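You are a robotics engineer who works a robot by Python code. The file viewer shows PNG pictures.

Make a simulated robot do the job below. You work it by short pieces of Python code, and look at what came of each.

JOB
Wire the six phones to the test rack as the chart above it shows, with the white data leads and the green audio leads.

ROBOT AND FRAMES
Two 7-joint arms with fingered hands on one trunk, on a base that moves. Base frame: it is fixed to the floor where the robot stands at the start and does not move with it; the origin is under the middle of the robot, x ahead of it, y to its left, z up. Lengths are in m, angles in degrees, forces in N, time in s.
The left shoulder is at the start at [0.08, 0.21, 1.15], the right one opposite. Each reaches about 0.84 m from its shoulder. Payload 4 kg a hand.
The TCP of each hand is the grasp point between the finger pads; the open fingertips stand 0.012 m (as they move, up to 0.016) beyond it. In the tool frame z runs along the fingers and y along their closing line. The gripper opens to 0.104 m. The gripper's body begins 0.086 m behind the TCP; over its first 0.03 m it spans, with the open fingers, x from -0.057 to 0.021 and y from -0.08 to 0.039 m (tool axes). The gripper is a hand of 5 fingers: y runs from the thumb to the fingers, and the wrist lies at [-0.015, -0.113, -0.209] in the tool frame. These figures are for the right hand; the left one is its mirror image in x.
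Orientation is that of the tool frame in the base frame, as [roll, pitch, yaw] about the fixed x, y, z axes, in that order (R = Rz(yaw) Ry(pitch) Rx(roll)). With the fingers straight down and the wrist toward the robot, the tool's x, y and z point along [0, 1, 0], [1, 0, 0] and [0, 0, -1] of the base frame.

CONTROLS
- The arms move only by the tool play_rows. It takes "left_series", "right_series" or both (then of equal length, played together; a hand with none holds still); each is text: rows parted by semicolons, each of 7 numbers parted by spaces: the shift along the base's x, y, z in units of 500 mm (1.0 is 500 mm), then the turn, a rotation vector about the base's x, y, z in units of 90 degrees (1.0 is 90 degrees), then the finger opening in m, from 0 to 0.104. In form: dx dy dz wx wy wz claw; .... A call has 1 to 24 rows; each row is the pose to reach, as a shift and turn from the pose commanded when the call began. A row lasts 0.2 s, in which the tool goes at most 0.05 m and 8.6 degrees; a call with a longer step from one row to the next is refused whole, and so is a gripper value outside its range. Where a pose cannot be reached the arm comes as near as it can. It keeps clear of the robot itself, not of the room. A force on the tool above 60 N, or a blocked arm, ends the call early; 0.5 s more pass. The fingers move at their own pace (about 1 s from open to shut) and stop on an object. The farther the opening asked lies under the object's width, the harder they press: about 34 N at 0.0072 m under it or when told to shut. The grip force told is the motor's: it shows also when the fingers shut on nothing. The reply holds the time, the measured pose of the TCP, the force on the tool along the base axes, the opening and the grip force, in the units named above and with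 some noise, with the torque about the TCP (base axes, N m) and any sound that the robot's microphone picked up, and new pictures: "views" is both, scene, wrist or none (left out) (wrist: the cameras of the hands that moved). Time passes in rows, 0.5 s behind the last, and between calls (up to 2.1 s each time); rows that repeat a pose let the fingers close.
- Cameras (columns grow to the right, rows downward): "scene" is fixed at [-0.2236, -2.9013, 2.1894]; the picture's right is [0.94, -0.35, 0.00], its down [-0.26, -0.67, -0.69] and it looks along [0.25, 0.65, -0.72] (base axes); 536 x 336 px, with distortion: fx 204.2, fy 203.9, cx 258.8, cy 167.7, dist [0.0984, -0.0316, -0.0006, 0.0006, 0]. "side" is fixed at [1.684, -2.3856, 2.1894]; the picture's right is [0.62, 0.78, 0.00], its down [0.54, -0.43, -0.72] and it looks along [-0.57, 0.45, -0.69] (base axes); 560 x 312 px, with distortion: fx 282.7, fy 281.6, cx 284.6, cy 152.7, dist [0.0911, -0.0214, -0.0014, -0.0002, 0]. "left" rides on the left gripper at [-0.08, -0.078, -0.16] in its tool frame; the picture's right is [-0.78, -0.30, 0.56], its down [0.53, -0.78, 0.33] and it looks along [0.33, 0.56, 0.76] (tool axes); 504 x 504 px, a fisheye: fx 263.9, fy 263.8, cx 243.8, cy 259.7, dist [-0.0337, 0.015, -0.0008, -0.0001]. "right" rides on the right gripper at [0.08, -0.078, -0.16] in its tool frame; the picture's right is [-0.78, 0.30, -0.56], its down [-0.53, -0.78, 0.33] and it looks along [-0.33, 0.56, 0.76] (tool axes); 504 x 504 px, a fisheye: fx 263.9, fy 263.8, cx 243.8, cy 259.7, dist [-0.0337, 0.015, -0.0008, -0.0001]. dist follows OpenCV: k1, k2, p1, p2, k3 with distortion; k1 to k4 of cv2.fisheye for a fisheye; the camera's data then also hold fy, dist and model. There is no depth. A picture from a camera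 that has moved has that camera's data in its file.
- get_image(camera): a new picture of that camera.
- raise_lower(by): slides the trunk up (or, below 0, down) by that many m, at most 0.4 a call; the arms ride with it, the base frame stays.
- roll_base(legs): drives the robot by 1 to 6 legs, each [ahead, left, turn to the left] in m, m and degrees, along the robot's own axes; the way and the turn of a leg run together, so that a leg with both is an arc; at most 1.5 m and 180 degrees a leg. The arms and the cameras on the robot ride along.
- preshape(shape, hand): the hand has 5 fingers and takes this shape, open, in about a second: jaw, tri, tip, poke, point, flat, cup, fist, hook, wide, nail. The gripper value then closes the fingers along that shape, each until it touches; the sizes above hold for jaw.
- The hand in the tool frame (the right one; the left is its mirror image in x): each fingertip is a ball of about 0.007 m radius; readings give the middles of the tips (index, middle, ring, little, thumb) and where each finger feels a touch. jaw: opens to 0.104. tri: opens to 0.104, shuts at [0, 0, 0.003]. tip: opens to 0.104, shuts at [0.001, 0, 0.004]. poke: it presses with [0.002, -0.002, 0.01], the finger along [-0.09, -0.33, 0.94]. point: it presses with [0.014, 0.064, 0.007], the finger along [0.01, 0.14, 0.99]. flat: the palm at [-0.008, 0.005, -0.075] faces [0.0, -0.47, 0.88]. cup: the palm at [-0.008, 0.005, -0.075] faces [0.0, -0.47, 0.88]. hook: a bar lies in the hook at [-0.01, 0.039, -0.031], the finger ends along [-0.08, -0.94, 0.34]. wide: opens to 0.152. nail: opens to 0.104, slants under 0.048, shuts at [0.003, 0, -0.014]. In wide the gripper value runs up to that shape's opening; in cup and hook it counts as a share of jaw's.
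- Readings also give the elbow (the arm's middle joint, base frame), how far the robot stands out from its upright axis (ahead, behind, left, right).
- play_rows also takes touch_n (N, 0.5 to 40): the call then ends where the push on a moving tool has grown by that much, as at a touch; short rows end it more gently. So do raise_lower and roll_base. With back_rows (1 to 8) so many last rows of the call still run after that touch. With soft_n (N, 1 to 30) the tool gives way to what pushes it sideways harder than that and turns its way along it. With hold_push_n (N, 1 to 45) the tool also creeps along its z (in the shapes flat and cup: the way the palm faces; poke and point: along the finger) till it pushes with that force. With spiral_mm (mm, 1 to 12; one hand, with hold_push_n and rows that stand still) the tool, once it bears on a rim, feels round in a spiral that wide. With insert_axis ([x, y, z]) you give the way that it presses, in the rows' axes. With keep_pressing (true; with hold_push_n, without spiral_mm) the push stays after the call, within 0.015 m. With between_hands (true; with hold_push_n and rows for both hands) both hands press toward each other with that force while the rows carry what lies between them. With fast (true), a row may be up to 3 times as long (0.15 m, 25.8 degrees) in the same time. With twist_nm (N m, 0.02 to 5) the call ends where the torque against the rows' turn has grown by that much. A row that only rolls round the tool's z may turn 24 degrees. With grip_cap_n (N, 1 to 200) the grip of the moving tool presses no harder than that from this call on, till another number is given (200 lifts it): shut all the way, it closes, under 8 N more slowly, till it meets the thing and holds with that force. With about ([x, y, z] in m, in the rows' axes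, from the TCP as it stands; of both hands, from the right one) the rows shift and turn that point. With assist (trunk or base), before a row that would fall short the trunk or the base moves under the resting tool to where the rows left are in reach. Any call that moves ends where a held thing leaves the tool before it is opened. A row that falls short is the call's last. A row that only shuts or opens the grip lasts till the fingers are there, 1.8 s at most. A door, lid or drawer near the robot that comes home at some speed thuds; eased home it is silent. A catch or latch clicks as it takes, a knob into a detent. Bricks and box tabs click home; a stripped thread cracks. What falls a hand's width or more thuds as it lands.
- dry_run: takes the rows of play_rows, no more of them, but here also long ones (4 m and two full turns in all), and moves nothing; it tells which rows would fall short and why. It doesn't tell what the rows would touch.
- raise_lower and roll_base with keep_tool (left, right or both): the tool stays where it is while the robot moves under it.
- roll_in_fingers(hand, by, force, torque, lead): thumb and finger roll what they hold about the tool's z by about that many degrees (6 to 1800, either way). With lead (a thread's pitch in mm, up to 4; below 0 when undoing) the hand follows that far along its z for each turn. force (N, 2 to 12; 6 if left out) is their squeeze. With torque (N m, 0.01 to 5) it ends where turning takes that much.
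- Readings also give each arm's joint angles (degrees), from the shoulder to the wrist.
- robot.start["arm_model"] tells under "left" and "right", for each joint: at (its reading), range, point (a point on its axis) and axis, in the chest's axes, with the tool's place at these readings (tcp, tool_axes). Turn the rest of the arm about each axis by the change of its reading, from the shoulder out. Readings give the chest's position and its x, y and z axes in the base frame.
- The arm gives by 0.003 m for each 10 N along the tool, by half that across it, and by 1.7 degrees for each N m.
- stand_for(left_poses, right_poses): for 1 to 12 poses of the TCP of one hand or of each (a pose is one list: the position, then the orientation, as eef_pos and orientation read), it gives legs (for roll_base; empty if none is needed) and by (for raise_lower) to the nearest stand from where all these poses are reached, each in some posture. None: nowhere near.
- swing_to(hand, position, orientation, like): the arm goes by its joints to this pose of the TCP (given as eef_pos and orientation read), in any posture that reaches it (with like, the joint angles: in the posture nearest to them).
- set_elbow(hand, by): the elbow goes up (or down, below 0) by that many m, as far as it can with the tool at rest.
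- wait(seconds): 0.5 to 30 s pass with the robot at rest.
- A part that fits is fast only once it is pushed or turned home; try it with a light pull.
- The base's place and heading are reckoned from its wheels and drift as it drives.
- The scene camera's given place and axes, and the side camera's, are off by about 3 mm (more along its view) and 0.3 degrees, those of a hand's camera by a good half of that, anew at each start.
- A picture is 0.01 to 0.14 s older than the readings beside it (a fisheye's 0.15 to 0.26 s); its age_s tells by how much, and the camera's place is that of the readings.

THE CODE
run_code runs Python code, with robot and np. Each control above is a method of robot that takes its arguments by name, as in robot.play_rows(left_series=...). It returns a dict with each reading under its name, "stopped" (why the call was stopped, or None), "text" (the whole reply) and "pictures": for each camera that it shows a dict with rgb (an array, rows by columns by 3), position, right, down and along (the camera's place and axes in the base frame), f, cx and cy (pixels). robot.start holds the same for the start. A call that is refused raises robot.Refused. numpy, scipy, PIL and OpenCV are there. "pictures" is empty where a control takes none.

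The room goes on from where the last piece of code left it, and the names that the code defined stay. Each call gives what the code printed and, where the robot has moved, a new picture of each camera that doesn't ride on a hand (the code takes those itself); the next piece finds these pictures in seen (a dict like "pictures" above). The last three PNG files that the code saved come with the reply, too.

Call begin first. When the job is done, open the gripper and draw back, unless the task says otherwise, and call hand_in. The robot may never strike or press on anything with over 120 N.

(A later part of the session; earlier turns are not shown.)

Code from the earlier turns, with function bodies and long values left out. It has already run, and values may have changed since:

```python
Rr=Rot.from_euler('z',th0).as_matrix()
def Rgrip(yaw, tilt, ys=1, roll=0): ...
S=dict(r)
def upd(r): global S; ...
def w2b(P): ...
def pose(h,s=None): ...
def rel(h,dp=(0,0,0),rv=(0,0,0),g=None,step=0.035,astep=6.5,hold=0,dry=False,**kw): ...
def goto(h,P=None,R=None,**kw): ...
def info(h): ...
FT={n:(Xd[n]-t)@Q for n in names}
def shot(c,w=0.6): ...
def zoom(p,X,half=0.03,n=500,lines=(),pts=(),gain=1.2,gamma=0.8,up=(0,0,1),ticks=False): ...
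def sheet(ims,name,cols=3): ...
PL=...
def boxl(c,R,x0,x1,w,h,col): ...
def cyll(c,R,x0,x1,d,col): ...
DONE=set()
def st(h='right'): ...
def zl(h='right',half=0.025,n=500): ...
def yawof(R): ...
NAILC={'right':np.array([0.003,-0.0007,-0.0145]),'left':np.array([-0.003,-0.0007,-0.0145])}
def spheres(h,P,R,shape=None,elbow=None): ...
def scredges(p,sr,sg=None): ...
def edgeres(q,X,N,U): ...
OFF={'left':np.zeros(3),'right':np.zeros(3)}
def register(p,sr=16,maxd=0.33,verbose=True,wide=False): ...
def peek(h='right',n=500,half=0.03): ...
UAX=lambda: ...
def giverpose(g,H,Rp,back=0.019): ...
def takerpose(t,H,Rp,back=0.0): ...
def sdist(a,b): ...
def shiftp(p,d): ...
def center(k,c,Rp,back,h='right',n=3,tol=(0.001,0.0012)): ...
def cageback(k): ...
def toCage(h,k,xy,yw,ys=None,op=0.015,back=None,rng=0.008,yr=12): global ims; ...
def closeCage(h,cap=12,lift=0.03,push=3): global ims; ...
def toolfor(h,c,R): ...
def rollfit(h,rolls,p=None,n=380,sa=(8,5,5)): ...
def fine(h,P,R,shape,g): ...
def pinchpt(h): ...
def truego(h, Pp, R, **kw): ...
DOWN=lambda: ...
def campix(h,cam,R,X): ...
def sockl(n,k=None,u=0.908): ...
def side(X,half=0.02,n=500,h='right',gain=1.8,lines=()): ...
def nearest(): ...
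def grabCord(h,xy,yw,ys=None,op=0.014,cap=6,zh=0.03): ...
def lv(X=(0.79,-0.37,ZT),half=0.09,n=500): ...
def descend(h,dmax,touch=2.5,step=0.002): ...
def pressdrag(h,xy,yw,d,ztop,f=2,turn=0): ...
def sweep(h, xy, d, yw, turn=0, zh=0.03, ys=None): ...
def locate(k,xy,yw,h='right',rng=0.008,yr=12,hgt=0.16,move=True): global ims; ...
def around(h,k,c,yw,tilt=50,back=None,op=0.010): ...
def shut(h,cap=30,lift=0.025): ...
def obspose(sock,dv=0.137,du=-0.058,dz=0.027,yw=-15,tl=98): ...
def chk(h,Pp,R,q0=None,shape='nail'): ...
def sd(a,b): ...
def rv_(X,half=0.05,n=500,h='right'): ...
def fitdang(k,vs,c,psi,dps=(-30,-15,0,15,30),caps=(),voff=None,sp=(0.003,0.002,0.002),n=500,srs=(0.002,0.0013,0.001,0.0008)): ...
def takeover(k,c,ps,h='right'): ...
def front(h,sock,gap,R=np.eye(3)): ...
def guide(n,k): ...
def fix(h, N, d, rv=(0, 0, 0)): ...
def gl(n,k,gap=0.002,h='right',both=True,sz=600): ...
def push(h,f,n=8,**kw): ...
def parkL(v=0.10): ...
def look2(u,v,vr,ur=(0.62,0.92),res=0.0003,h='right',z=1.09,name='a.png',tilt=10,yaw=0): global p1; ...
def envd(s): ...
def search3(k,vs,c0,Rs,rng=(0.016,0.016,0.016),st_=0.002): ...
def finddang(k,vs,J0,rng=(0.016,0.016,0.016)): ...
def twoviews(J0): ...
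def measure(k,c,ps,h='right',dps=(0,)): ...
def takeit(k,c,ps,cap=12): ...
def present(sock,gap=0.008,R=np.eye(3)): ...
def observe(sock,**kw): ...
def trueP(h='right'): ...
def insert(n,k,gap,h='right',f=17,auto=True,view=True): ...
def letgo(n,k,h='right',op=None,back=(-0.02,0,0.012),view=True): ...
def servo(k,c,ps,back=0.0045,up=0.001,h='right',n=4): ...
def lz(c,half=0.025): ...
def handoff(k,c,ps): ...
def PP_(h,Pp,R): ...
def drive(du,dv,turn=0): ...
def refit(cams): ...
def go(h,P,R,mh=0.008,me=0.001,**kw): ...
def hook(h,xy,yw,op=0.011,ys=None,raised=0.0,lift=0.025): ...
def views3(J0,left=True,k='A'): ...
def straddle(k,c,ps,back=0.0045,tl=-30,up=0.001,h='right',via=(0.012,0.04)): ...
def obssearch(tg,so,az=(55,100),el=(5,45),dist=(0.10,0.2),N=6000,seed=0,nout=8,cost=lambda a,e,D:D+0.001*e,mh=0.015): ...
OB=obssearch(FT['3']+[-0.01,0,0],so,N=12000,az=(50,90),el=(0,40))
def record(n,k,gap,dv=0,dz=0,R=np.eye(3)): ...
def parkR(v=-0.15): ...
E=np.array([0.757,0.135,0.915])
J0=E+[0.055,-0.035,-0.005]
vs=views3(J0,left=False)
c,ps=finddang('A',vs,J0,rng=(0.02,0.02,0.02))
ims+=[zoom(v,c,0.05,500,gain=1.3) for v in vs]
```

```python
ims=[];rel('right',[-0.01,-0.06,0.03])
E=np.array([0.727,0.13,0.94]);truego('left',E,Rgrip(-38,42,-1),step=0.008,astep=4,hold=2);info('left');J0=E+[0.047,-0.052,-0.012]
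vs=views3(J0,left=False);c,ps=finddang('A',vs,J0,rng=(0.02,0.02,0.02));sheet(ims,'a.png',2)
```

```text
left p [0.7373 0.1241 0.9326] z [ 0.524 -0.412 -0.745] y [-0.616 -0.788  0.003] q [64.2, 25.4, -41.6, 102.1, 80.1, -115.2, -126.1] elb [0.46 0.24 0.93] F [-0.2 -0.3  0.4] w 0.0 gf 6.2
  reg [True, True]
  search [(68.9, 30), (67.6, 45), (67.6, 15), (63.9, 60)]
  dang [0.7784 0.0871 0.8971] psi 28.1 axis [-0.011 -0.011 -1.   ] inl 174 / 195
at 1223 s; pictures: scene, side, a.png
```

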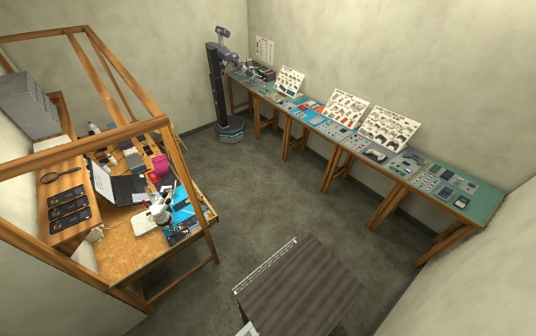

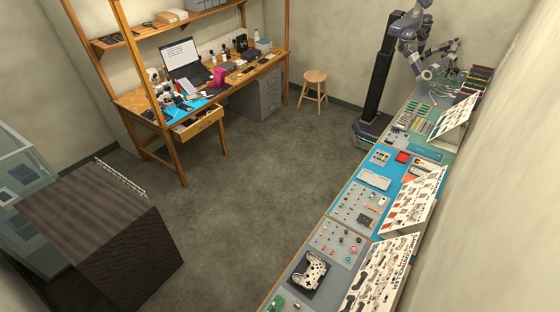

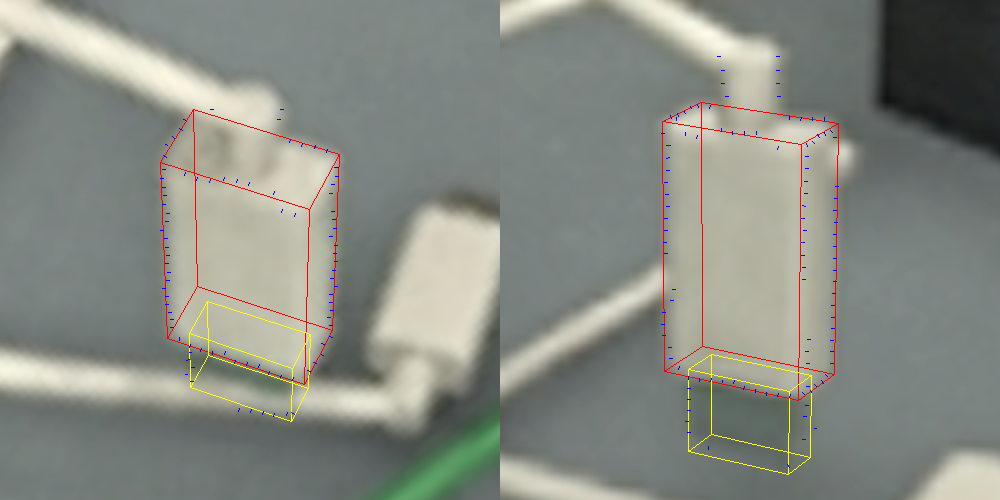

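```python
sl=spheres('left',*pose('left'),elbow=w2b(S['left_elbow']))
for tl in (-30,-25):
    for yw in (28,20):
        a,q=chk('right',c+[0,0,0.0045],Rgrip(yw,tl,1));print(yw,tl,sd(a,sl),goto('right',c+[0,0,0.0045]-Rgrip(yw,tl,1)@NAILC['right'],Rgrip(yw,tl,1),dry=True)['text'].split('\n')[0][:150])
```

```text
right e 0.2392 m 3.0 [ -46.   85.  -56.    5.   95. -102.  -93.] elb [ 0.63 -0.09  1.17] {'rack': 0.003}
28 -30 0.016732889161339325 right hand would fall short: row 9, 10 (row 9: joint 4 at its end (1 is at the shoulder); short by 0.005 m and 3.0 degrees; no clear posture reaches t
right e 0.1531 m 3.0 [-39.  82. -49.   5.  92. -96. -81.] elb [ 0.65 -0.12  1.15] {'rack': 0.006}
20 -30 0.021333958656542876 right hand would fall short: row 9 (row 9: joint 4 at its end (1 is at the shoulder); short by 0.008 m and 5.0 degrees; no clear posture reaches the l
right e 0.1586 m 3.0 [-41.  82. -52.   5.  91. -97. -89.] elb [ 0.65 -0.11  1.16] {'rack': 0.014}
28 -25 0.015106530644385415 right hand would fall short: row 10 (row 10: joint 4 at its end (1 is at the shoulder); short by 0.008 m and 6.0 degrees; no clear posture reaches the
right e 0.0574 m 3.0 [-34.  78. -47.   5.  88. -92. -76.] elb [ 0.66 -0.15  1.13] {'rack': 0.016}
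20 -25 0.019683529507710927 every row is in reach
at 1223 s; pictures: scene, side
```

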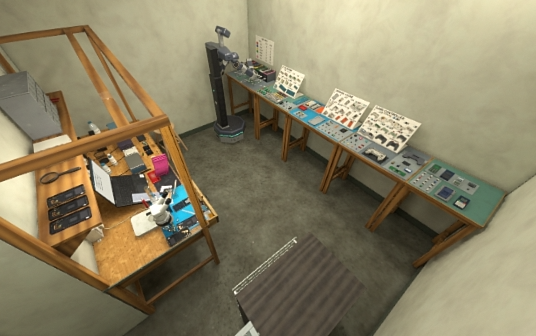

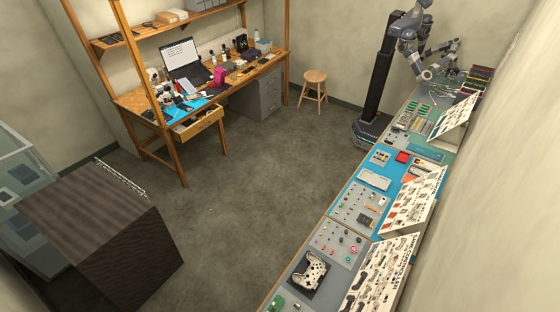

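```python
ims=[];Rt=Rgrip(-100,-30,1);a,q=chk('right',c+[0,0,0.002],Rt);print(sd(a,sl))
truego('right',c+[0,-0.05,0.01],Rt,g=0.034);truego('right',c+[0,0,0.002],Rt,step=0.008,hold=1,mh=0.003);zl()
rel('right',g=0.0,hold=4,grip_cap_n=2);st();zl();upd(robot.wait(seconds=1.5))
rel('right',g=0.03,hold=2);zl();upd(robot.wait(seconds=2));zl();sheet(ims,'a.png',4)
```

```text
right e 0.0 m 40.5 [-15.  33. -52.  88.  -6. -75.  89.] elb [ 0.56 -0.27  0.95] {'table': 0.038}
0.012658509648181134
  clear right {'hand': 0.012}
  p [0.7792 0.0916 0.8847] F [ 0.1 -0.   0.2] w 0.0037 gf 1.9 tips [0.0044, 0.007, -0.0136] [0.0035, -0.0131, -0.0146] touch [[0.0035, 0.0018, -0.0137], None, None, None, [0.0032, -0.0067, -0.0142]]
at 1237 s; pictures: scene, side, a.png
```

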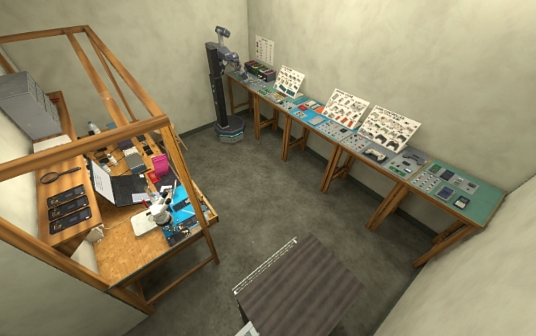

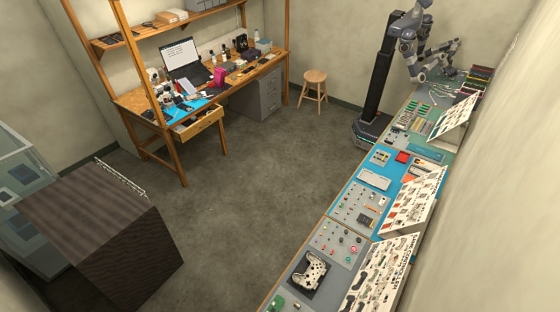

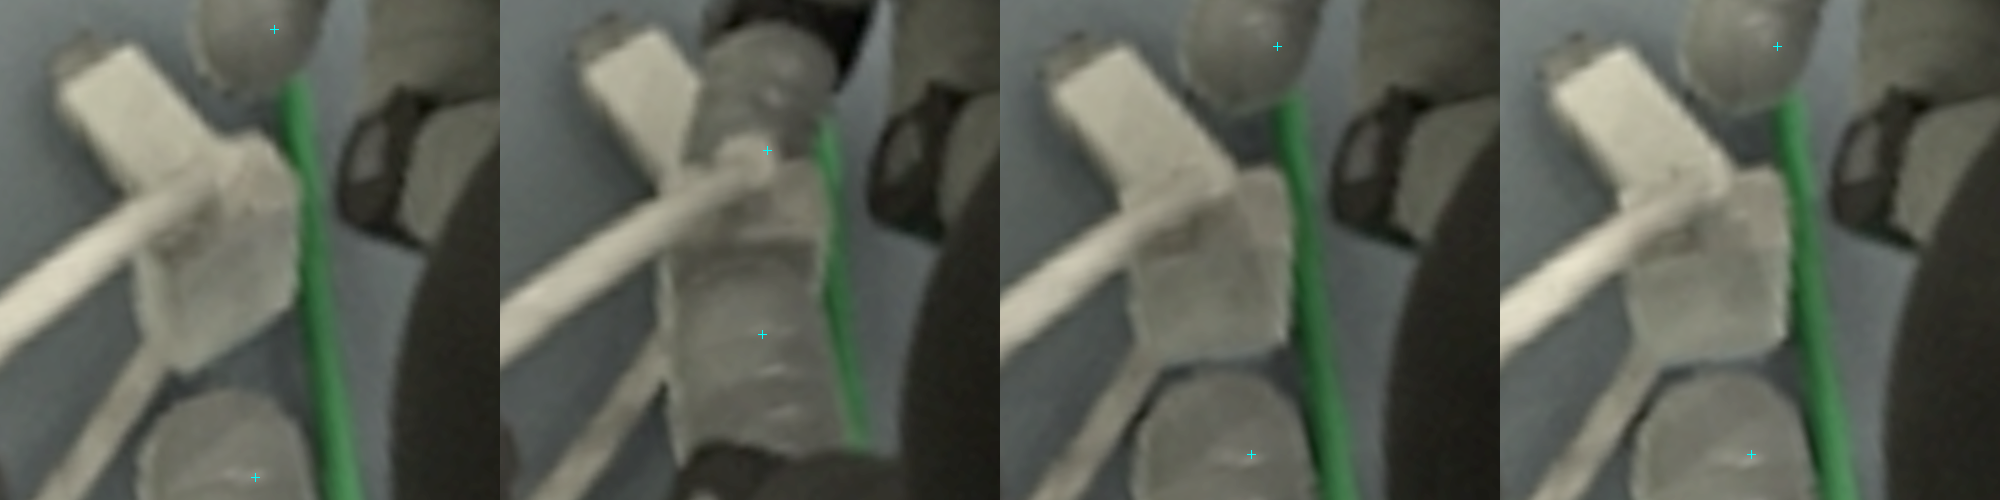

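```python
ims=[];rel('right',[-0.005,-0.06,0.01],step=0.012)
J0=c+[0,0,0.02];vs=views3(J0,left=False);c,ps=finddang('A',vs,J0,rng=(0.008,0.008,0.008))
c,ps=straddle('A',c,ps,via=(0.018,0.025));sheet(ims,'a.png')
```

```text
reg [True, True]
  search [(60.2, 0), (54.7, 15), (52.1, 60), (51.2, 45)]
  dang [0.778  0.0898 0.8918] psi -0.4 axis [-0.013 -0.01  -1.   ] inl 181 / 204
  clear right {'rack': 0.015}
  clear right {'rack': 0.013}
  clear right {'rack': 0.012}
  tips in plug frame mm (along,side,up) [[-2.8, 17.3, 2.5], [-3.6, -18.6, 3.1]] shift -0.2 psi -2.4 True
   off [-0.9  1.5 -1.6]
  tips in plug frame mm (along,side,up) [[-6.8, 20.0, -1.1], [-7.4, -15.9, -0.4]] shift 0.1 psi -2.1 True
   off [ 3.  -1.2  2. ]
  tips in plug frame mm (along,side,up) [[-4.3, 18.6, 2.2], [-5.1, -17.3, 2.8]] shift -0.0 psi -1.2 True
   off [ 0.6  0.2 -1.3]
  tips in plug frame mm (along,side,up) [[-2.7, 17.7, 0.3], [-3.5, -18.2, 1.0]] shift 0.0 psi -0.9 True
   off [-1.1  1.1  0.6]
at 1257 s; pictures: scene, side, a.png
```

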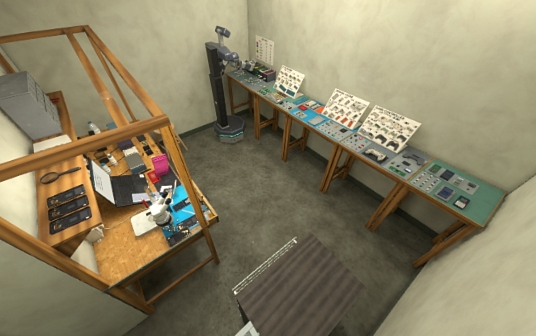

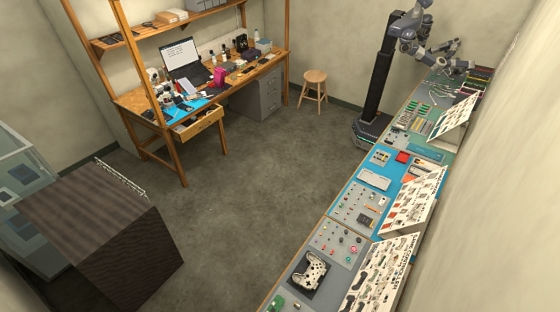

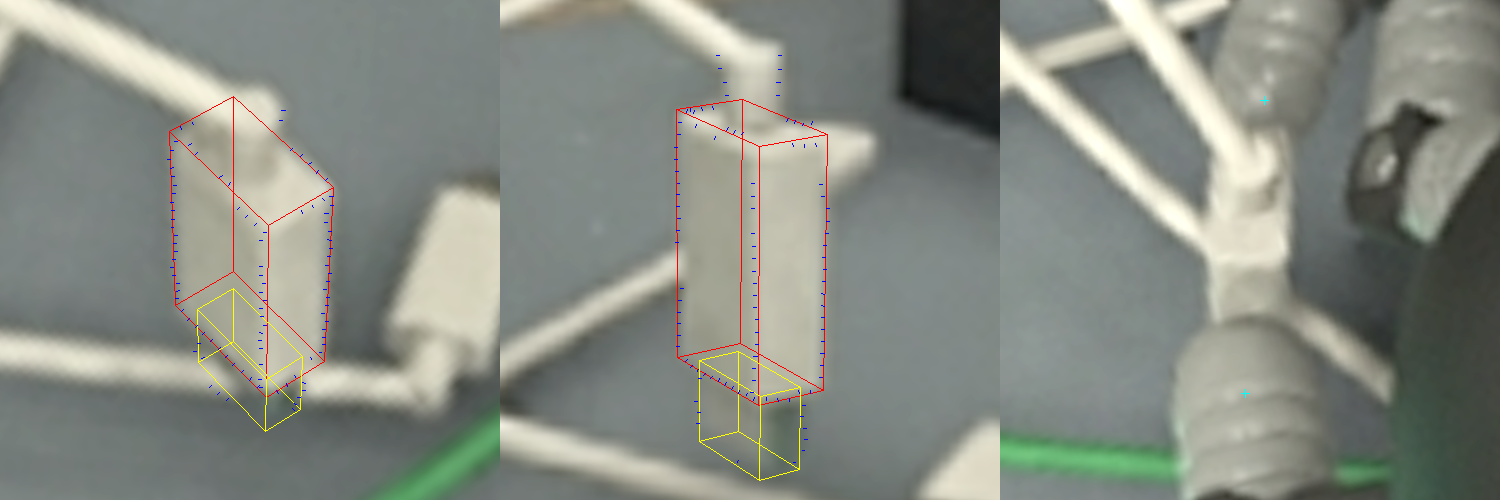

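```python
def grip(k,c,ps,cap=12):
    rel('right',g=0,hold=3,grip_cap_n=5);st();rel('right',hold=2,grip_cap_n=cap);st();takeover(k,c,ps)
    rel('left',g=0.022,hold=1);P,R=pose('left');rel('left',-R[:,2]*0.025,step=0.01)
ims=[];grip('A',c,ps)
go('left',np.array([0.76,0.17,1.02]),Rgrip(10,45,-1),mh=0.003);info('left');st()
rel('right',[0,-0.005,0.015],step=0.01);present('3',0.008)
P,R,cam,q=OB[6];go('left',np.array([0.93,0.12,1.06]),Rgrip(10,60,-1));go('left',P+[0,0.0,0.03],R);go('left',P,R,hold=1)
gl('3','A',0.008);sheet(ims,'a.png')
```

```text
p [0.7741 0.0889 0.8811] F [-0.1 -0.2  0. ] w 0.0115 gf 4.9 tips [0.0027, 0.013, -0.0133] [0.0035, -0.0136, -0.0148] touch [[0.0021, 0.008, -0.013], None, None, None, [0.0023, -0.008, -0.0142]]
  p [0.7741 0.0889 0.8811] F [0.3 0.  0. ] w 0.0112 gf 11.9 tips [0.0037, 0.0116, -0.0131] [0.0035, -0.0136, -0.0148] touch [[0.0012, 0.0066, -0.0099], None, None, None, [0.0014, -0.0086, -0.0116]]
  in tool [  2.6  -1.4 -10.6]
  elbow -> [0.45 0.26 0.94]
  elbow -> [0.45 0.22 0.92]
left p [0.7614 0.17   1.0221] z [ 0.694  0.128 -0.708] y [ 0.172 -0.985 -0.009] q [65.0, 22.2, -32.5, 128.1, 62.2, -100.5, -86.6] elb [0.45 0.22 0.93] F [-0.1  0.1  0. ] w 0.0222 gf 0.0
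  p [0.7741 0.0888 0.8811] F [ 0.3 -0.8 -0.5] w 0.0111 gf 12.1 tips [0.0037, 0.0116, -0.0131] [0.0035, -0.0136, -0.0148] touch [[0.0008, 0.0067, -0.01], None, None, None, [0.0019, -0.0089, -0.0116]]
  clear right {'hand': 0.018}
  p [0.8887 0.1144 0.8942] F [-0.8  0.5 -0.2] w 0.0109 gf 11.5 tips [0.0037, 0.0116, -0.0131] [0.0035, -0.0136, -0.0148] touch [[0.0014, 0.0077, -0.0094], None, None, None, [0.0015, -0.0084, -0.0119]]
  elbow -> [0.5  0.21 0.93]
  elbow -> [0.56 0.2  0.95]
  reg True True
  p [0.8889 0.1146 0.8949] F [ 0.3  0.2 -0.2] w 0.0109 gf 12.3 tips [0.0037, 0.0116, -0.0131] [0.0035, -0.0136, -0.0148] touch [[0.0009, 0.0078, -0.0095], None, None, None, [0.001, -0.0092, -0.0119]]
at 1281 s; pictures: scene, side, a.png
```

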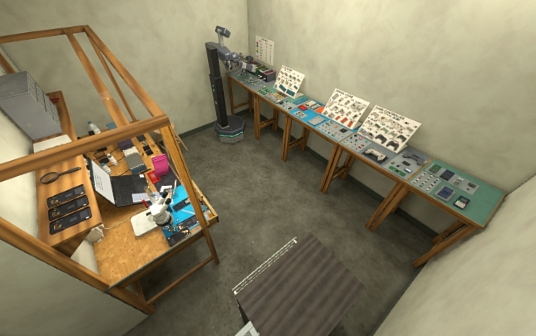

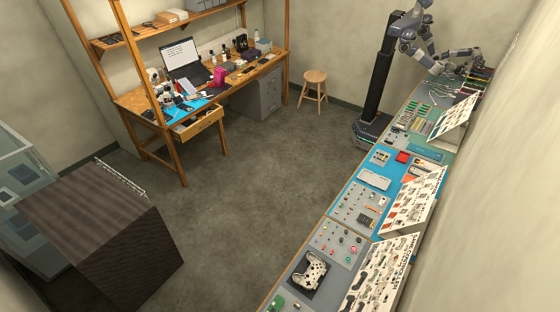

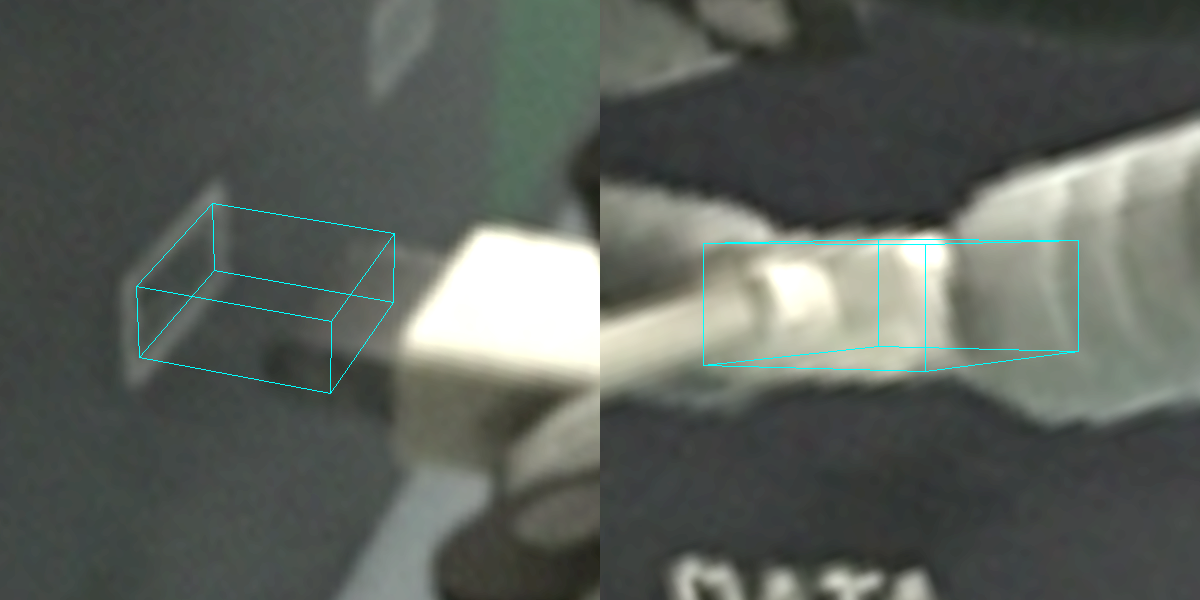

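```python
ims=[];fix('right',FT['3']+[-0.008,-0.001,-0.001],(5,0.9,1.3),(2,-2.3,0));gl('3','A',0.003);sheet(ims,'a.png')
```

```text
reg True False
  p [0.8945 0.115  0.8953] F [ 0.5 -0.1 -0.2] w 0.0109 gf 11.8 tips [0.0037, 0.0116, -0.0131] [0.0035, -0.0136, -0.0148] touch [[0.0013, 0.0071, -0.0098], None, None, None, [0.0013, -0.0087, -0.0114]]
at 1283 s; pictures: scene, side, a.png
```

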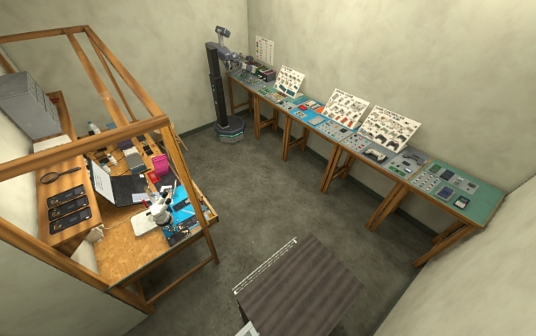

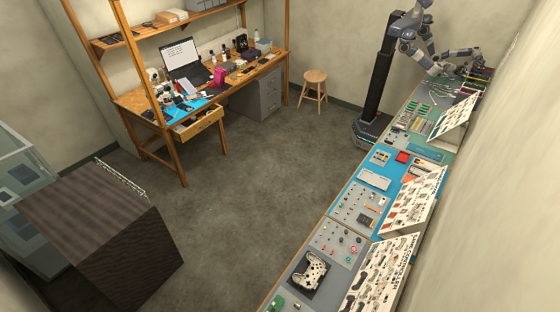

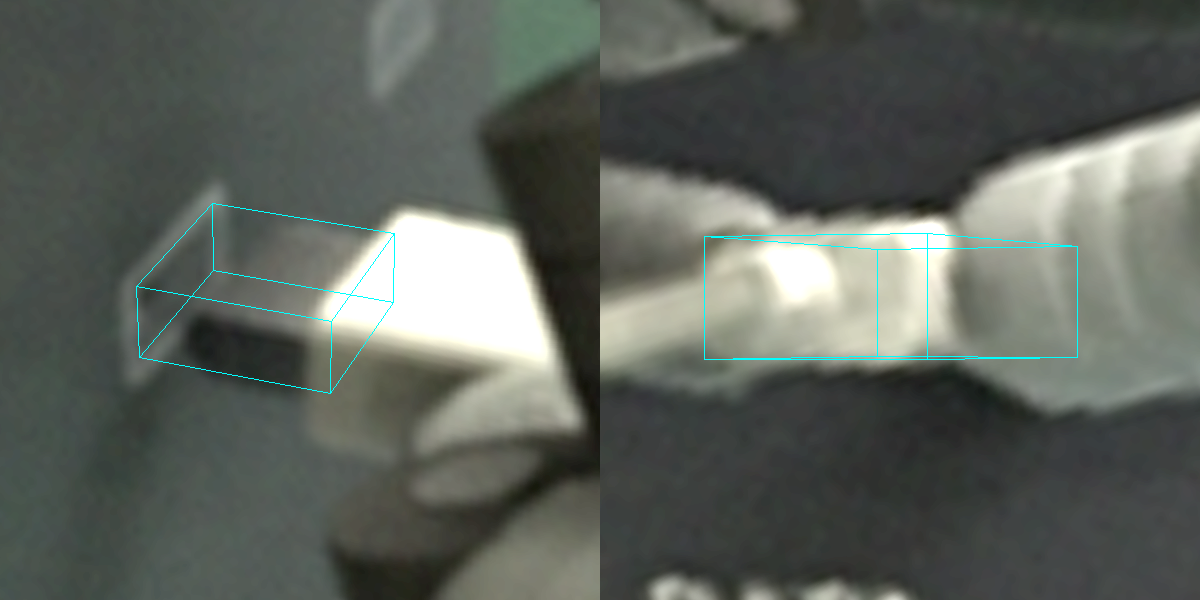

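```python
def heard(r): return 'snap' in r['text'] or 'click' in r['text']
def insert(n,k,gap,h='right',f=None,view=True):
    f=f or {'A':18,'J':12,'C':12}[k]
    P0=trueP(h);push(h,2.5,8);r=push(h,6 if k=='A' else 5,8,grip_cap_n=22 if k=='A' else 16);d=(trueP(h)-P0)*1e3;print('  advance',d.round(1),'gap',gap*1e3)
    if heard(r): return True
    if d[0]<gap*1e3+2.3:
        gl(n,k,gap-d[0]*1e-3,h);print('  NOT IN?');return False
    for i in range(2):
        r=rel(h,[0,-0.0008,0],step=0.0002,hold=8,hold_push_n=f+2*i,insert_axis=UAX(),grip_cap_n=30 if k=='A' else 25);st(h)
        if heard(r): return True
    gl(n,k,-PL[k]['l'],h);return False
ims=[];rel('right',[0,0.0003,0.0003]);ok=insert('3','A',0.003)
if ok: letgo('3','A')
sheet(ims,'a.png',2)
```

```text
push 2.5 moved mm [5.2 0.4 0. ] F [-1.  -0.4 -0.3] w 0.0109 gf 12.0
  push 6 moved mm [-0.1 -0.5  1.9] F [-4.9 -1.8 -0.5] w 0.0102 gf 21.8
  advance [ 5.1 -0.1  1.9] gap 3.0
  reg True False
  p [0.8986 0.1147 0.8966] F [-6.2 -3.1 -1. ] w 0.0102 gf 22.2 tips [0.0027, 0.0122, -0.0131] [0.0037, -0.0139, -0.0148] touch [[0.001, 0.0071, -0.009], None, None, None, [0.0008, -0.0091, -0.0093]]
  NOT IN?
at 1289 s; pictures: scene, side, a.png
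```

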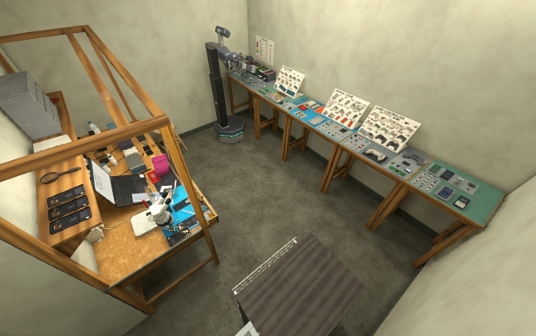

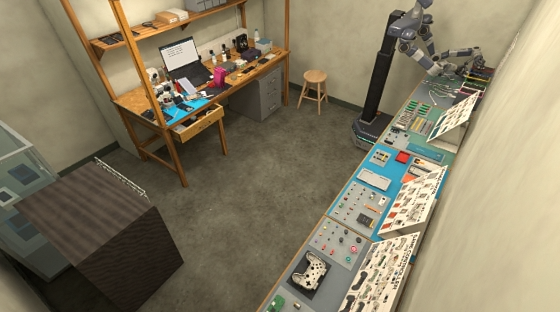

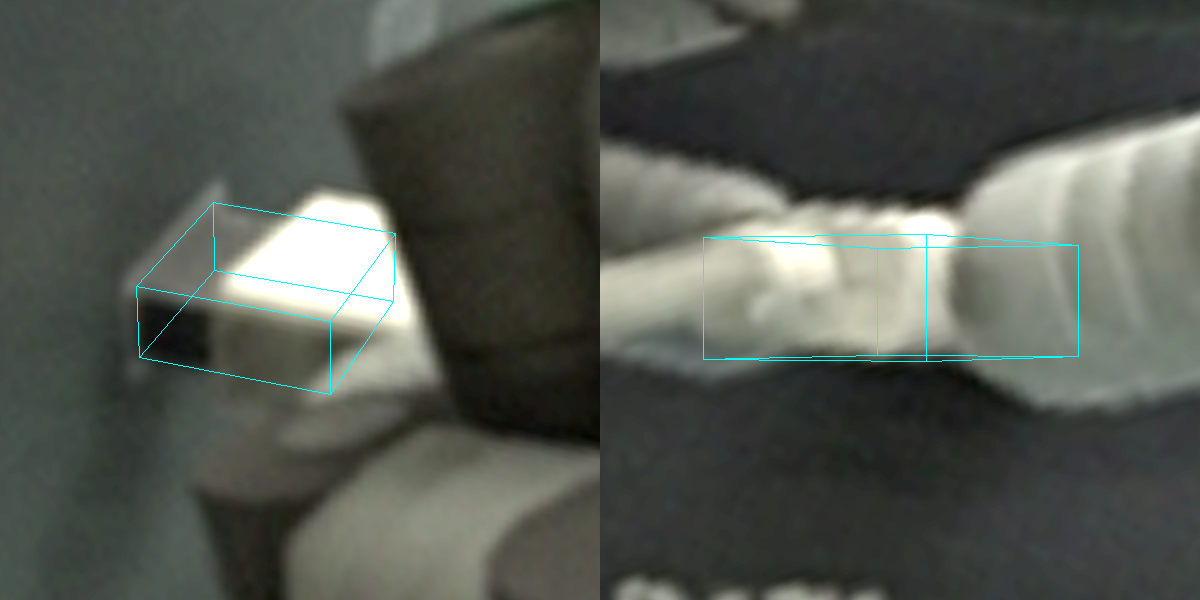

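```python
def home(n,k,h='right',f=None):
    f=f or {'A':18,'J':12,'C':12}[k]
    for i in range(2):
        F=Rr.T@np.array(S.get(h+'_mean force',S[h+'_contact_force']));d=np.clip(np.array([0,F[1]*0.0004-0.0005,F[2]*0.0003]),-0.0015,0.0015)
        r=rel(h,d,step=0.0004,hold=9,hold_push_n=f+2*i,insert_axis=UAX(),grip_cap_n=30 if k=='A' else 25);st(h)
        if heard(r): return True
    gl(n,k,-PL[k]['l'],h);return False
ims=[]
if home('3','A'): letgo('3','A')
sheet(ims,'a.png',2)
```

```text
> heard: snap
  p [0.9068 0.1146 0.8957] F [-15.9  -5.5   0.8] w 0.0103 gf 29.9 tips [0.0027, 0.0122, -0.0131] [0.0037, -0.0139, -0.0148] touch [[-0.0003, 0.0074, -0.0095], None, None, None, [-0.0006, -0.0092, -0.0088]]
  push 1 moved mm [-0.9  0.5 -1.9] F [-3.6 -1.3 -4. ] w 0.0008 gf 12.1
  p [0.9055 0.115  0.8942] F [-1.   0.1 -1.9] w 0.0202 gf 0.1 tips [0.0022, 0.0173, -0.0143] [0.002, -0.0173, -0.0144] touch None
  reg True True
  p [0.8857 0.1134 0.9083] F [-0.1  0.4 -0.1] w 0.0202 gf 0.0 tips [0.0022, 0.0173, -0.0143] [0.002, -0.0173, -0.0144] touch None
at 1299 s; pictures: scene, side, a.png
```

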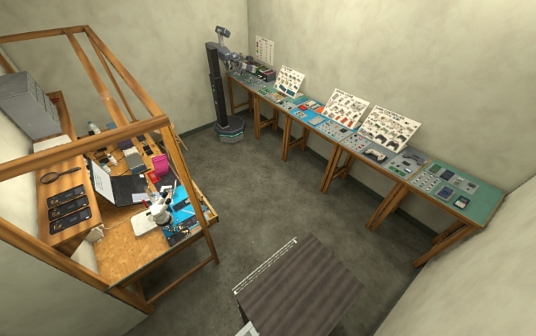

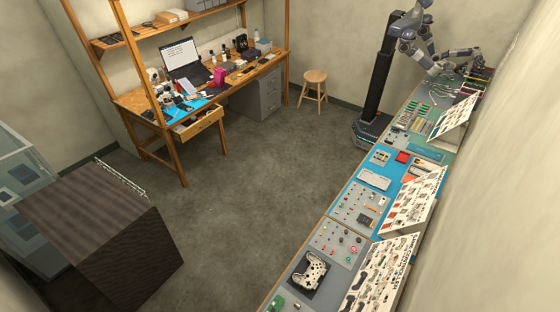

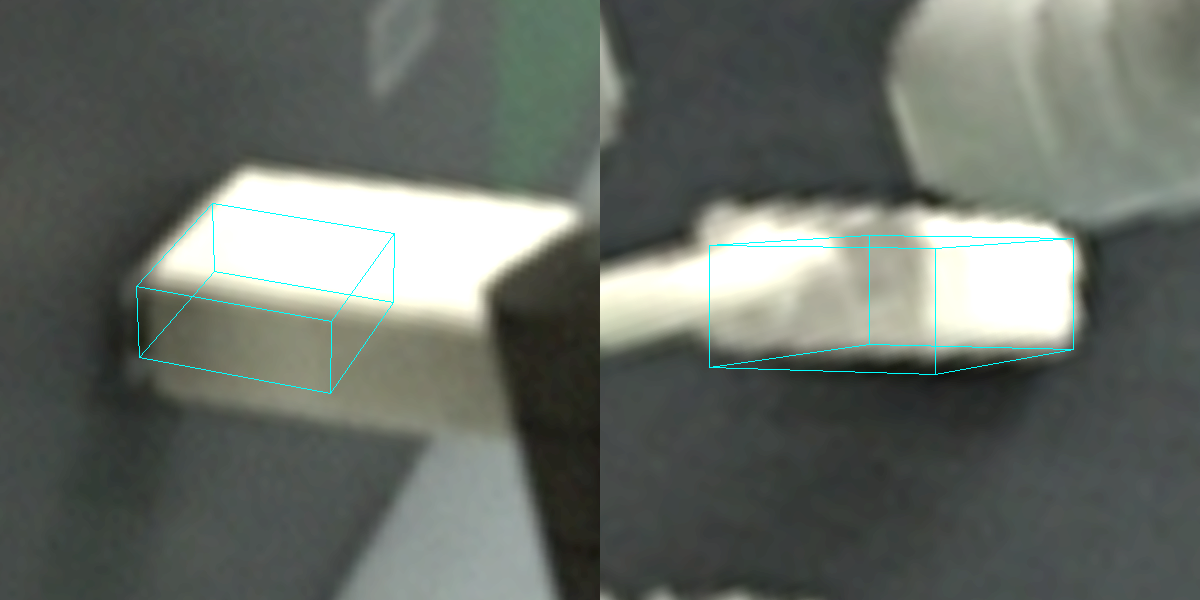

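```python
ims=[];DONE.discard('3')
def regrip(n,k,out=0.002,dz=0.001,back=0.0045,R=None):
    R=Rgrip(0,60,1) if R is None else R;Pp=FT[n]+[-out-PL[k]['L']/2-back,0,dz]
    rel('right',g=PL[k]['W']+0.007,hold=1);goto('right',Pp-R@NAILC['right']-OFF['right']+[-0.006,0,0.003],R,step=0.006)
    for i in range(3):
        p=register(shot('right',0.5),verbose=False);e=Pp-(p['tool'][0]+p['tool'][1]@NAILC['right']);print('  err',(e*1e3).round(1),p['ok'])
        if abs(e[0])<0.0015 and np.abs(e[1:]).max()<0.0008: break
        rel('right',e*0.85,hold=1)
    gl(n,k,out-PL[k]['l'])
regrip('3','A');sheet(ims,'a.png',2)
```

```text
err [ 5.6 -0.7 -3.6] True
  err [0.5 0.5 0.1] False
  reg True False
  p [0.9034 0.1137 0.8941] F [0.2 0.2 0.1] w 0.0222 gf 0.1 tips [0.0032, 0.0177, -0.0138] [0.0016, -0.0192, -0.015] touch None
at 1303 s; pictures: scene, side, a.png
```

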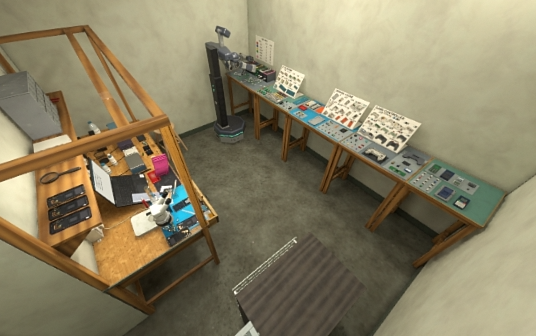

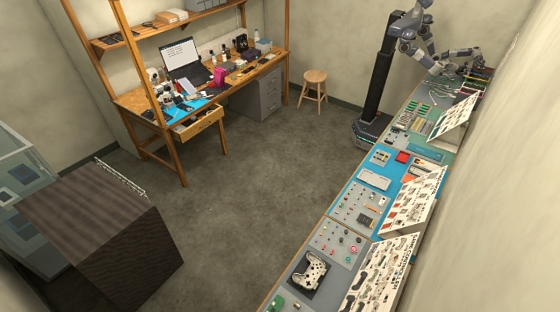

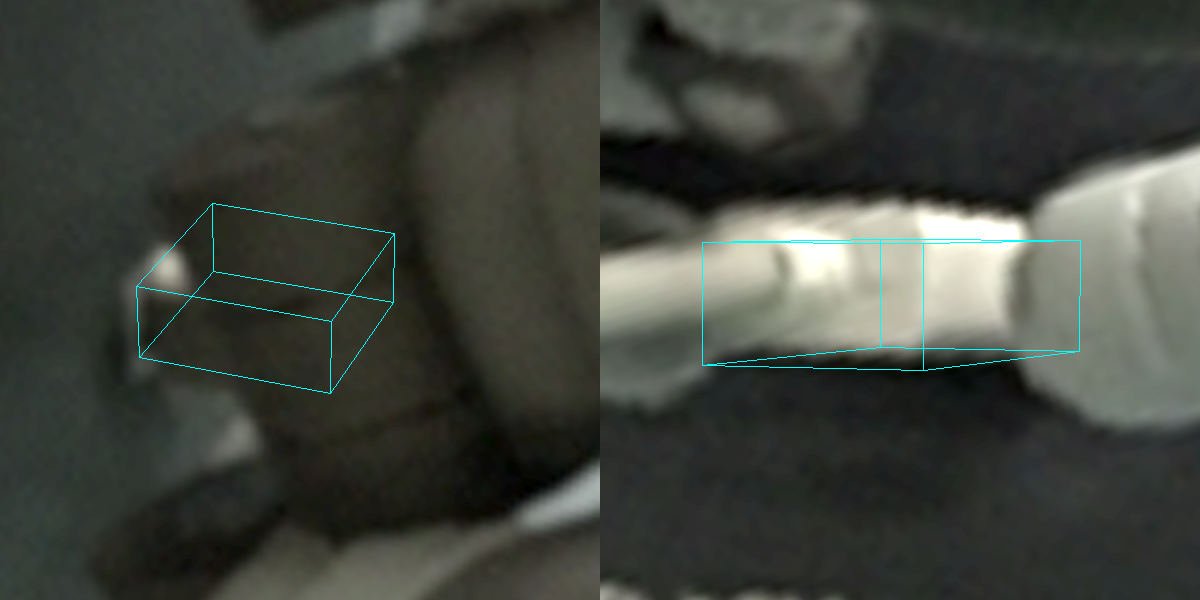

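```python
ims=[];rel('right',[-0.001,0,0.0016],hold=1);rel('right',g=0,hold=3,grip_cap_n=8);st();gl('3','A',-0.007);ims=ims[1:]
r=rel('right',[0,-0.0003,-0.0010],step=0.0003,hold=9,hold_push_n=18,insert_axis=UAX(),grip_cap_n=25);st();gl('3','A',-0.009);ims=ims[:1]+ims[2:]
sheet(ims,'a.png',2)
```

```text
p [0.9028 0.1131 0.8942] F [-0.2 -0.2  0.2] w 0.0111 gf 8.0 tips [0.0022, 0.012, -0.0128] [0.0031, -0.0155, -0.0147] touch [[0.002, 0.0069, -0.0105], None, None, None, [0.0007, -0.0082, -0.012]]
  reg True False
  p [0.9028 0.1131 0.8942] F [-1.  -0.6  0.3] w 0.0111 gf 8.0 tips [0.0022, 0.012, -0.0128] [0.0031, -0.0155, -0.0147] touch [[0.0008, 0.006, -0.0112], None, None, None, [0.0006, -0.0096, -0.0118]]
  p [0.9076 0.1142 0.8941] F [-17.6  -6.2   1.7] w 0.0116 gf 25.4 tips [0.0037, 0.0118, -0.0137] [0.0038, -0.016, -0.0139] touch [[0.0006, 0.0067, -0.0102], None, None, None, [0.0017, -0.0089, -0.0106]]
  reg False False
  p [0.9076 0.1142 0.8941] F [-17.6  -5.9   1.7] w 0.0116 gf 24.7 tips [0.0037, 0.0118, -0.0137] [0.0038, -0.016, -0.0139] touch [[0.0005, 0.0068, -0.0099], None, None, None, [0.0024, -0.0092, -0.0096]]
at 1310 s; pictures: scene, side, a.png
```

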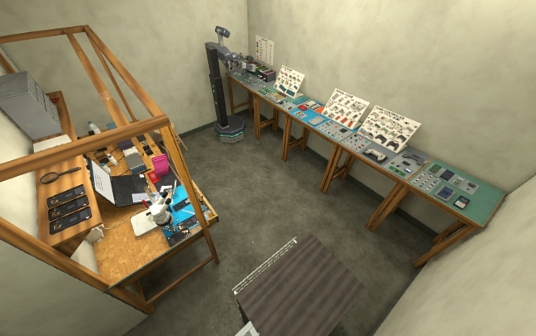

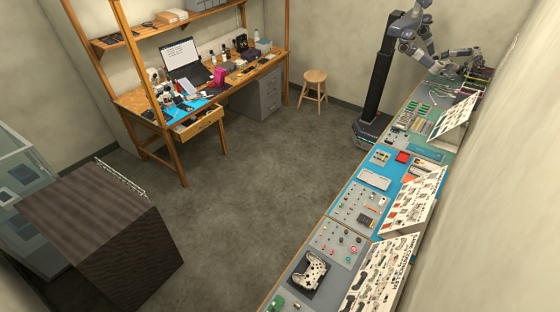

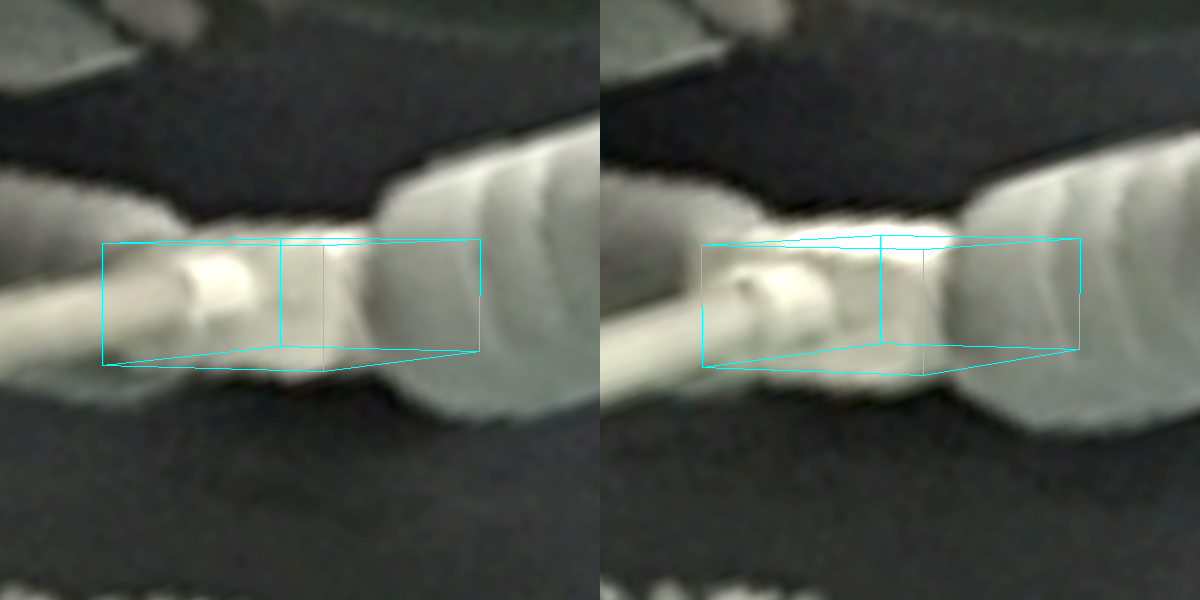

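```python
def letgo(n,k,h='right',op=None,back=(-0.02,0,0.012),view=True):
    push(h,2,5);rel(h,g=op or PL[k]['W']+0.004,hold=2,grip_cap_n=12);st(h);rel(h,back,step=0.006);DONE.add(n)
    if view: seated(n,k,h)
def seated(n,k,h='right',sz=600):
    d=PL[k];c=FT[n]+[-d['L']/2,0,0];L=cyll(c,np.eye(3),-d['L']/2,d['L']/2,d['W'],(0,255,255)) if k=='J' else boxl(c,np.eye(3),-d['L']/2,d['L']/2,d['W'],d['H'],(0,255,255))
    for cam in ('left','right'):
        q=register(shot(cam,0.5),verbose=False);ims.append(zoom(q,c,0.022,sz,gain=1.5,lines=L));print('  reg',q['ok'])
ims=[];letgo('3','A');sheet(ims,'a.png',2)
```

```text
push 2 moved mm [-2.4 -0.2  0.2] F [-4.8 -0.5  1.3] w 0.0105 gf 25.2
  p [0.9065 0.1134 0.8944] F [-0.7  0.3  0.3] w 0.0197 gf 0.0 tips [0.0026, 0.0176, -0.0135] [0.0028, -0.018, -0.0136] touch None
  reg True
  reg True
at 1316 s; pictures: scene, side, a.png
```

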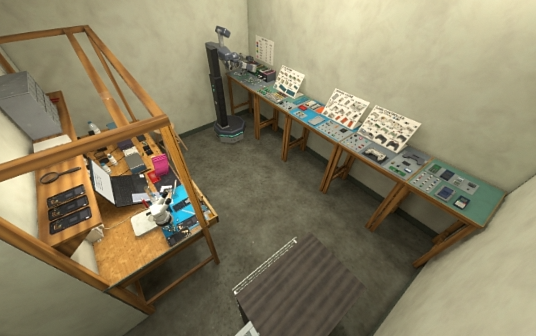

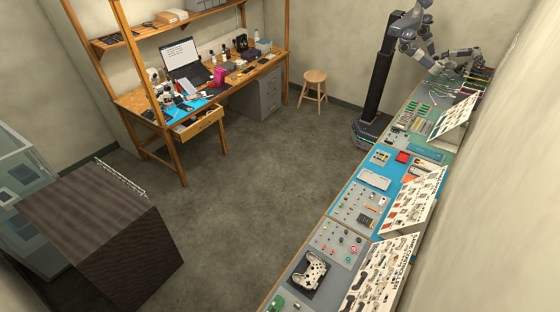

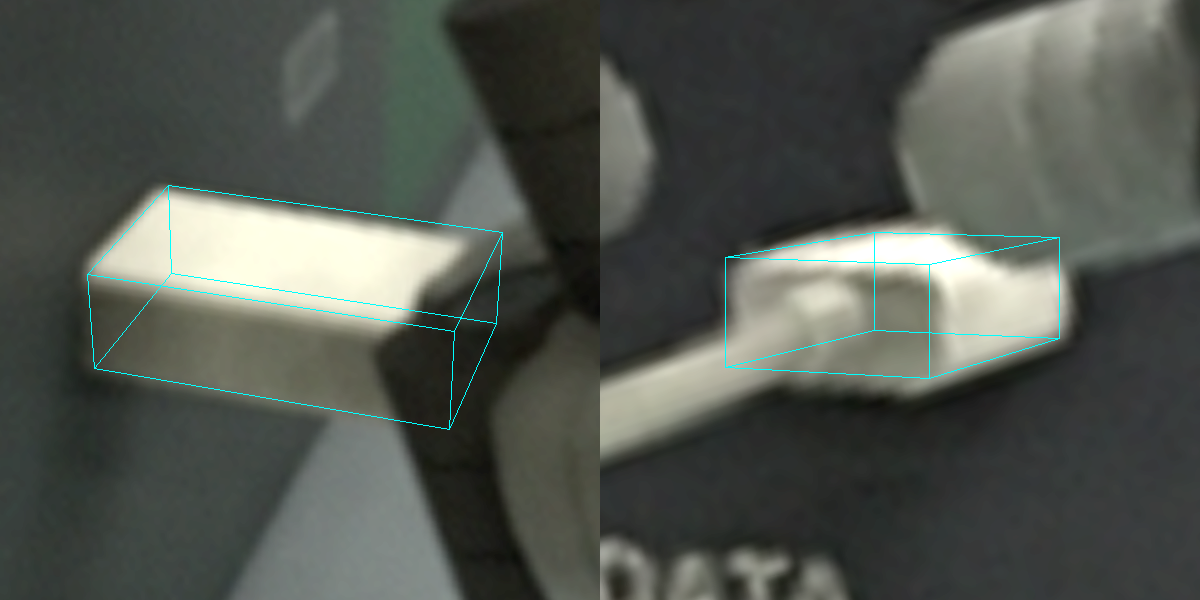

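```python
parkR(-0.28)
P,R=pose('left');go('left',P+[-0.01,0,0.06],R);go('left',np.array([0.90,0.05,1.06]),Rgrip(10,55,-1))
look2(0.72,0.04,(-0.2,0.3),(0.58,0.92),0.0004,h='left',z=1.13,yaw=10);info('left')
```

```text
clear right {'plugs': 0.011}
reg left 3 0 dTCP mm [-0.7  1.9  1.7] drot [-0.01 -0.02  0.  ] med 0.08
left p [ 0.8415 -0.0157  0.9862] z [ 0.173  0.031 -0.985] y [ 0.176 -0.984  0.   ] q [7.1, 42.5, -15.5, 93.6, 44.3, -105.4, -51.7] elb [0.61 0.15 0.97] F [-0.4  0.1  0.1] w 0.0222 gf 0.1
at 1328 s; pictures: scene, side, a.png
```

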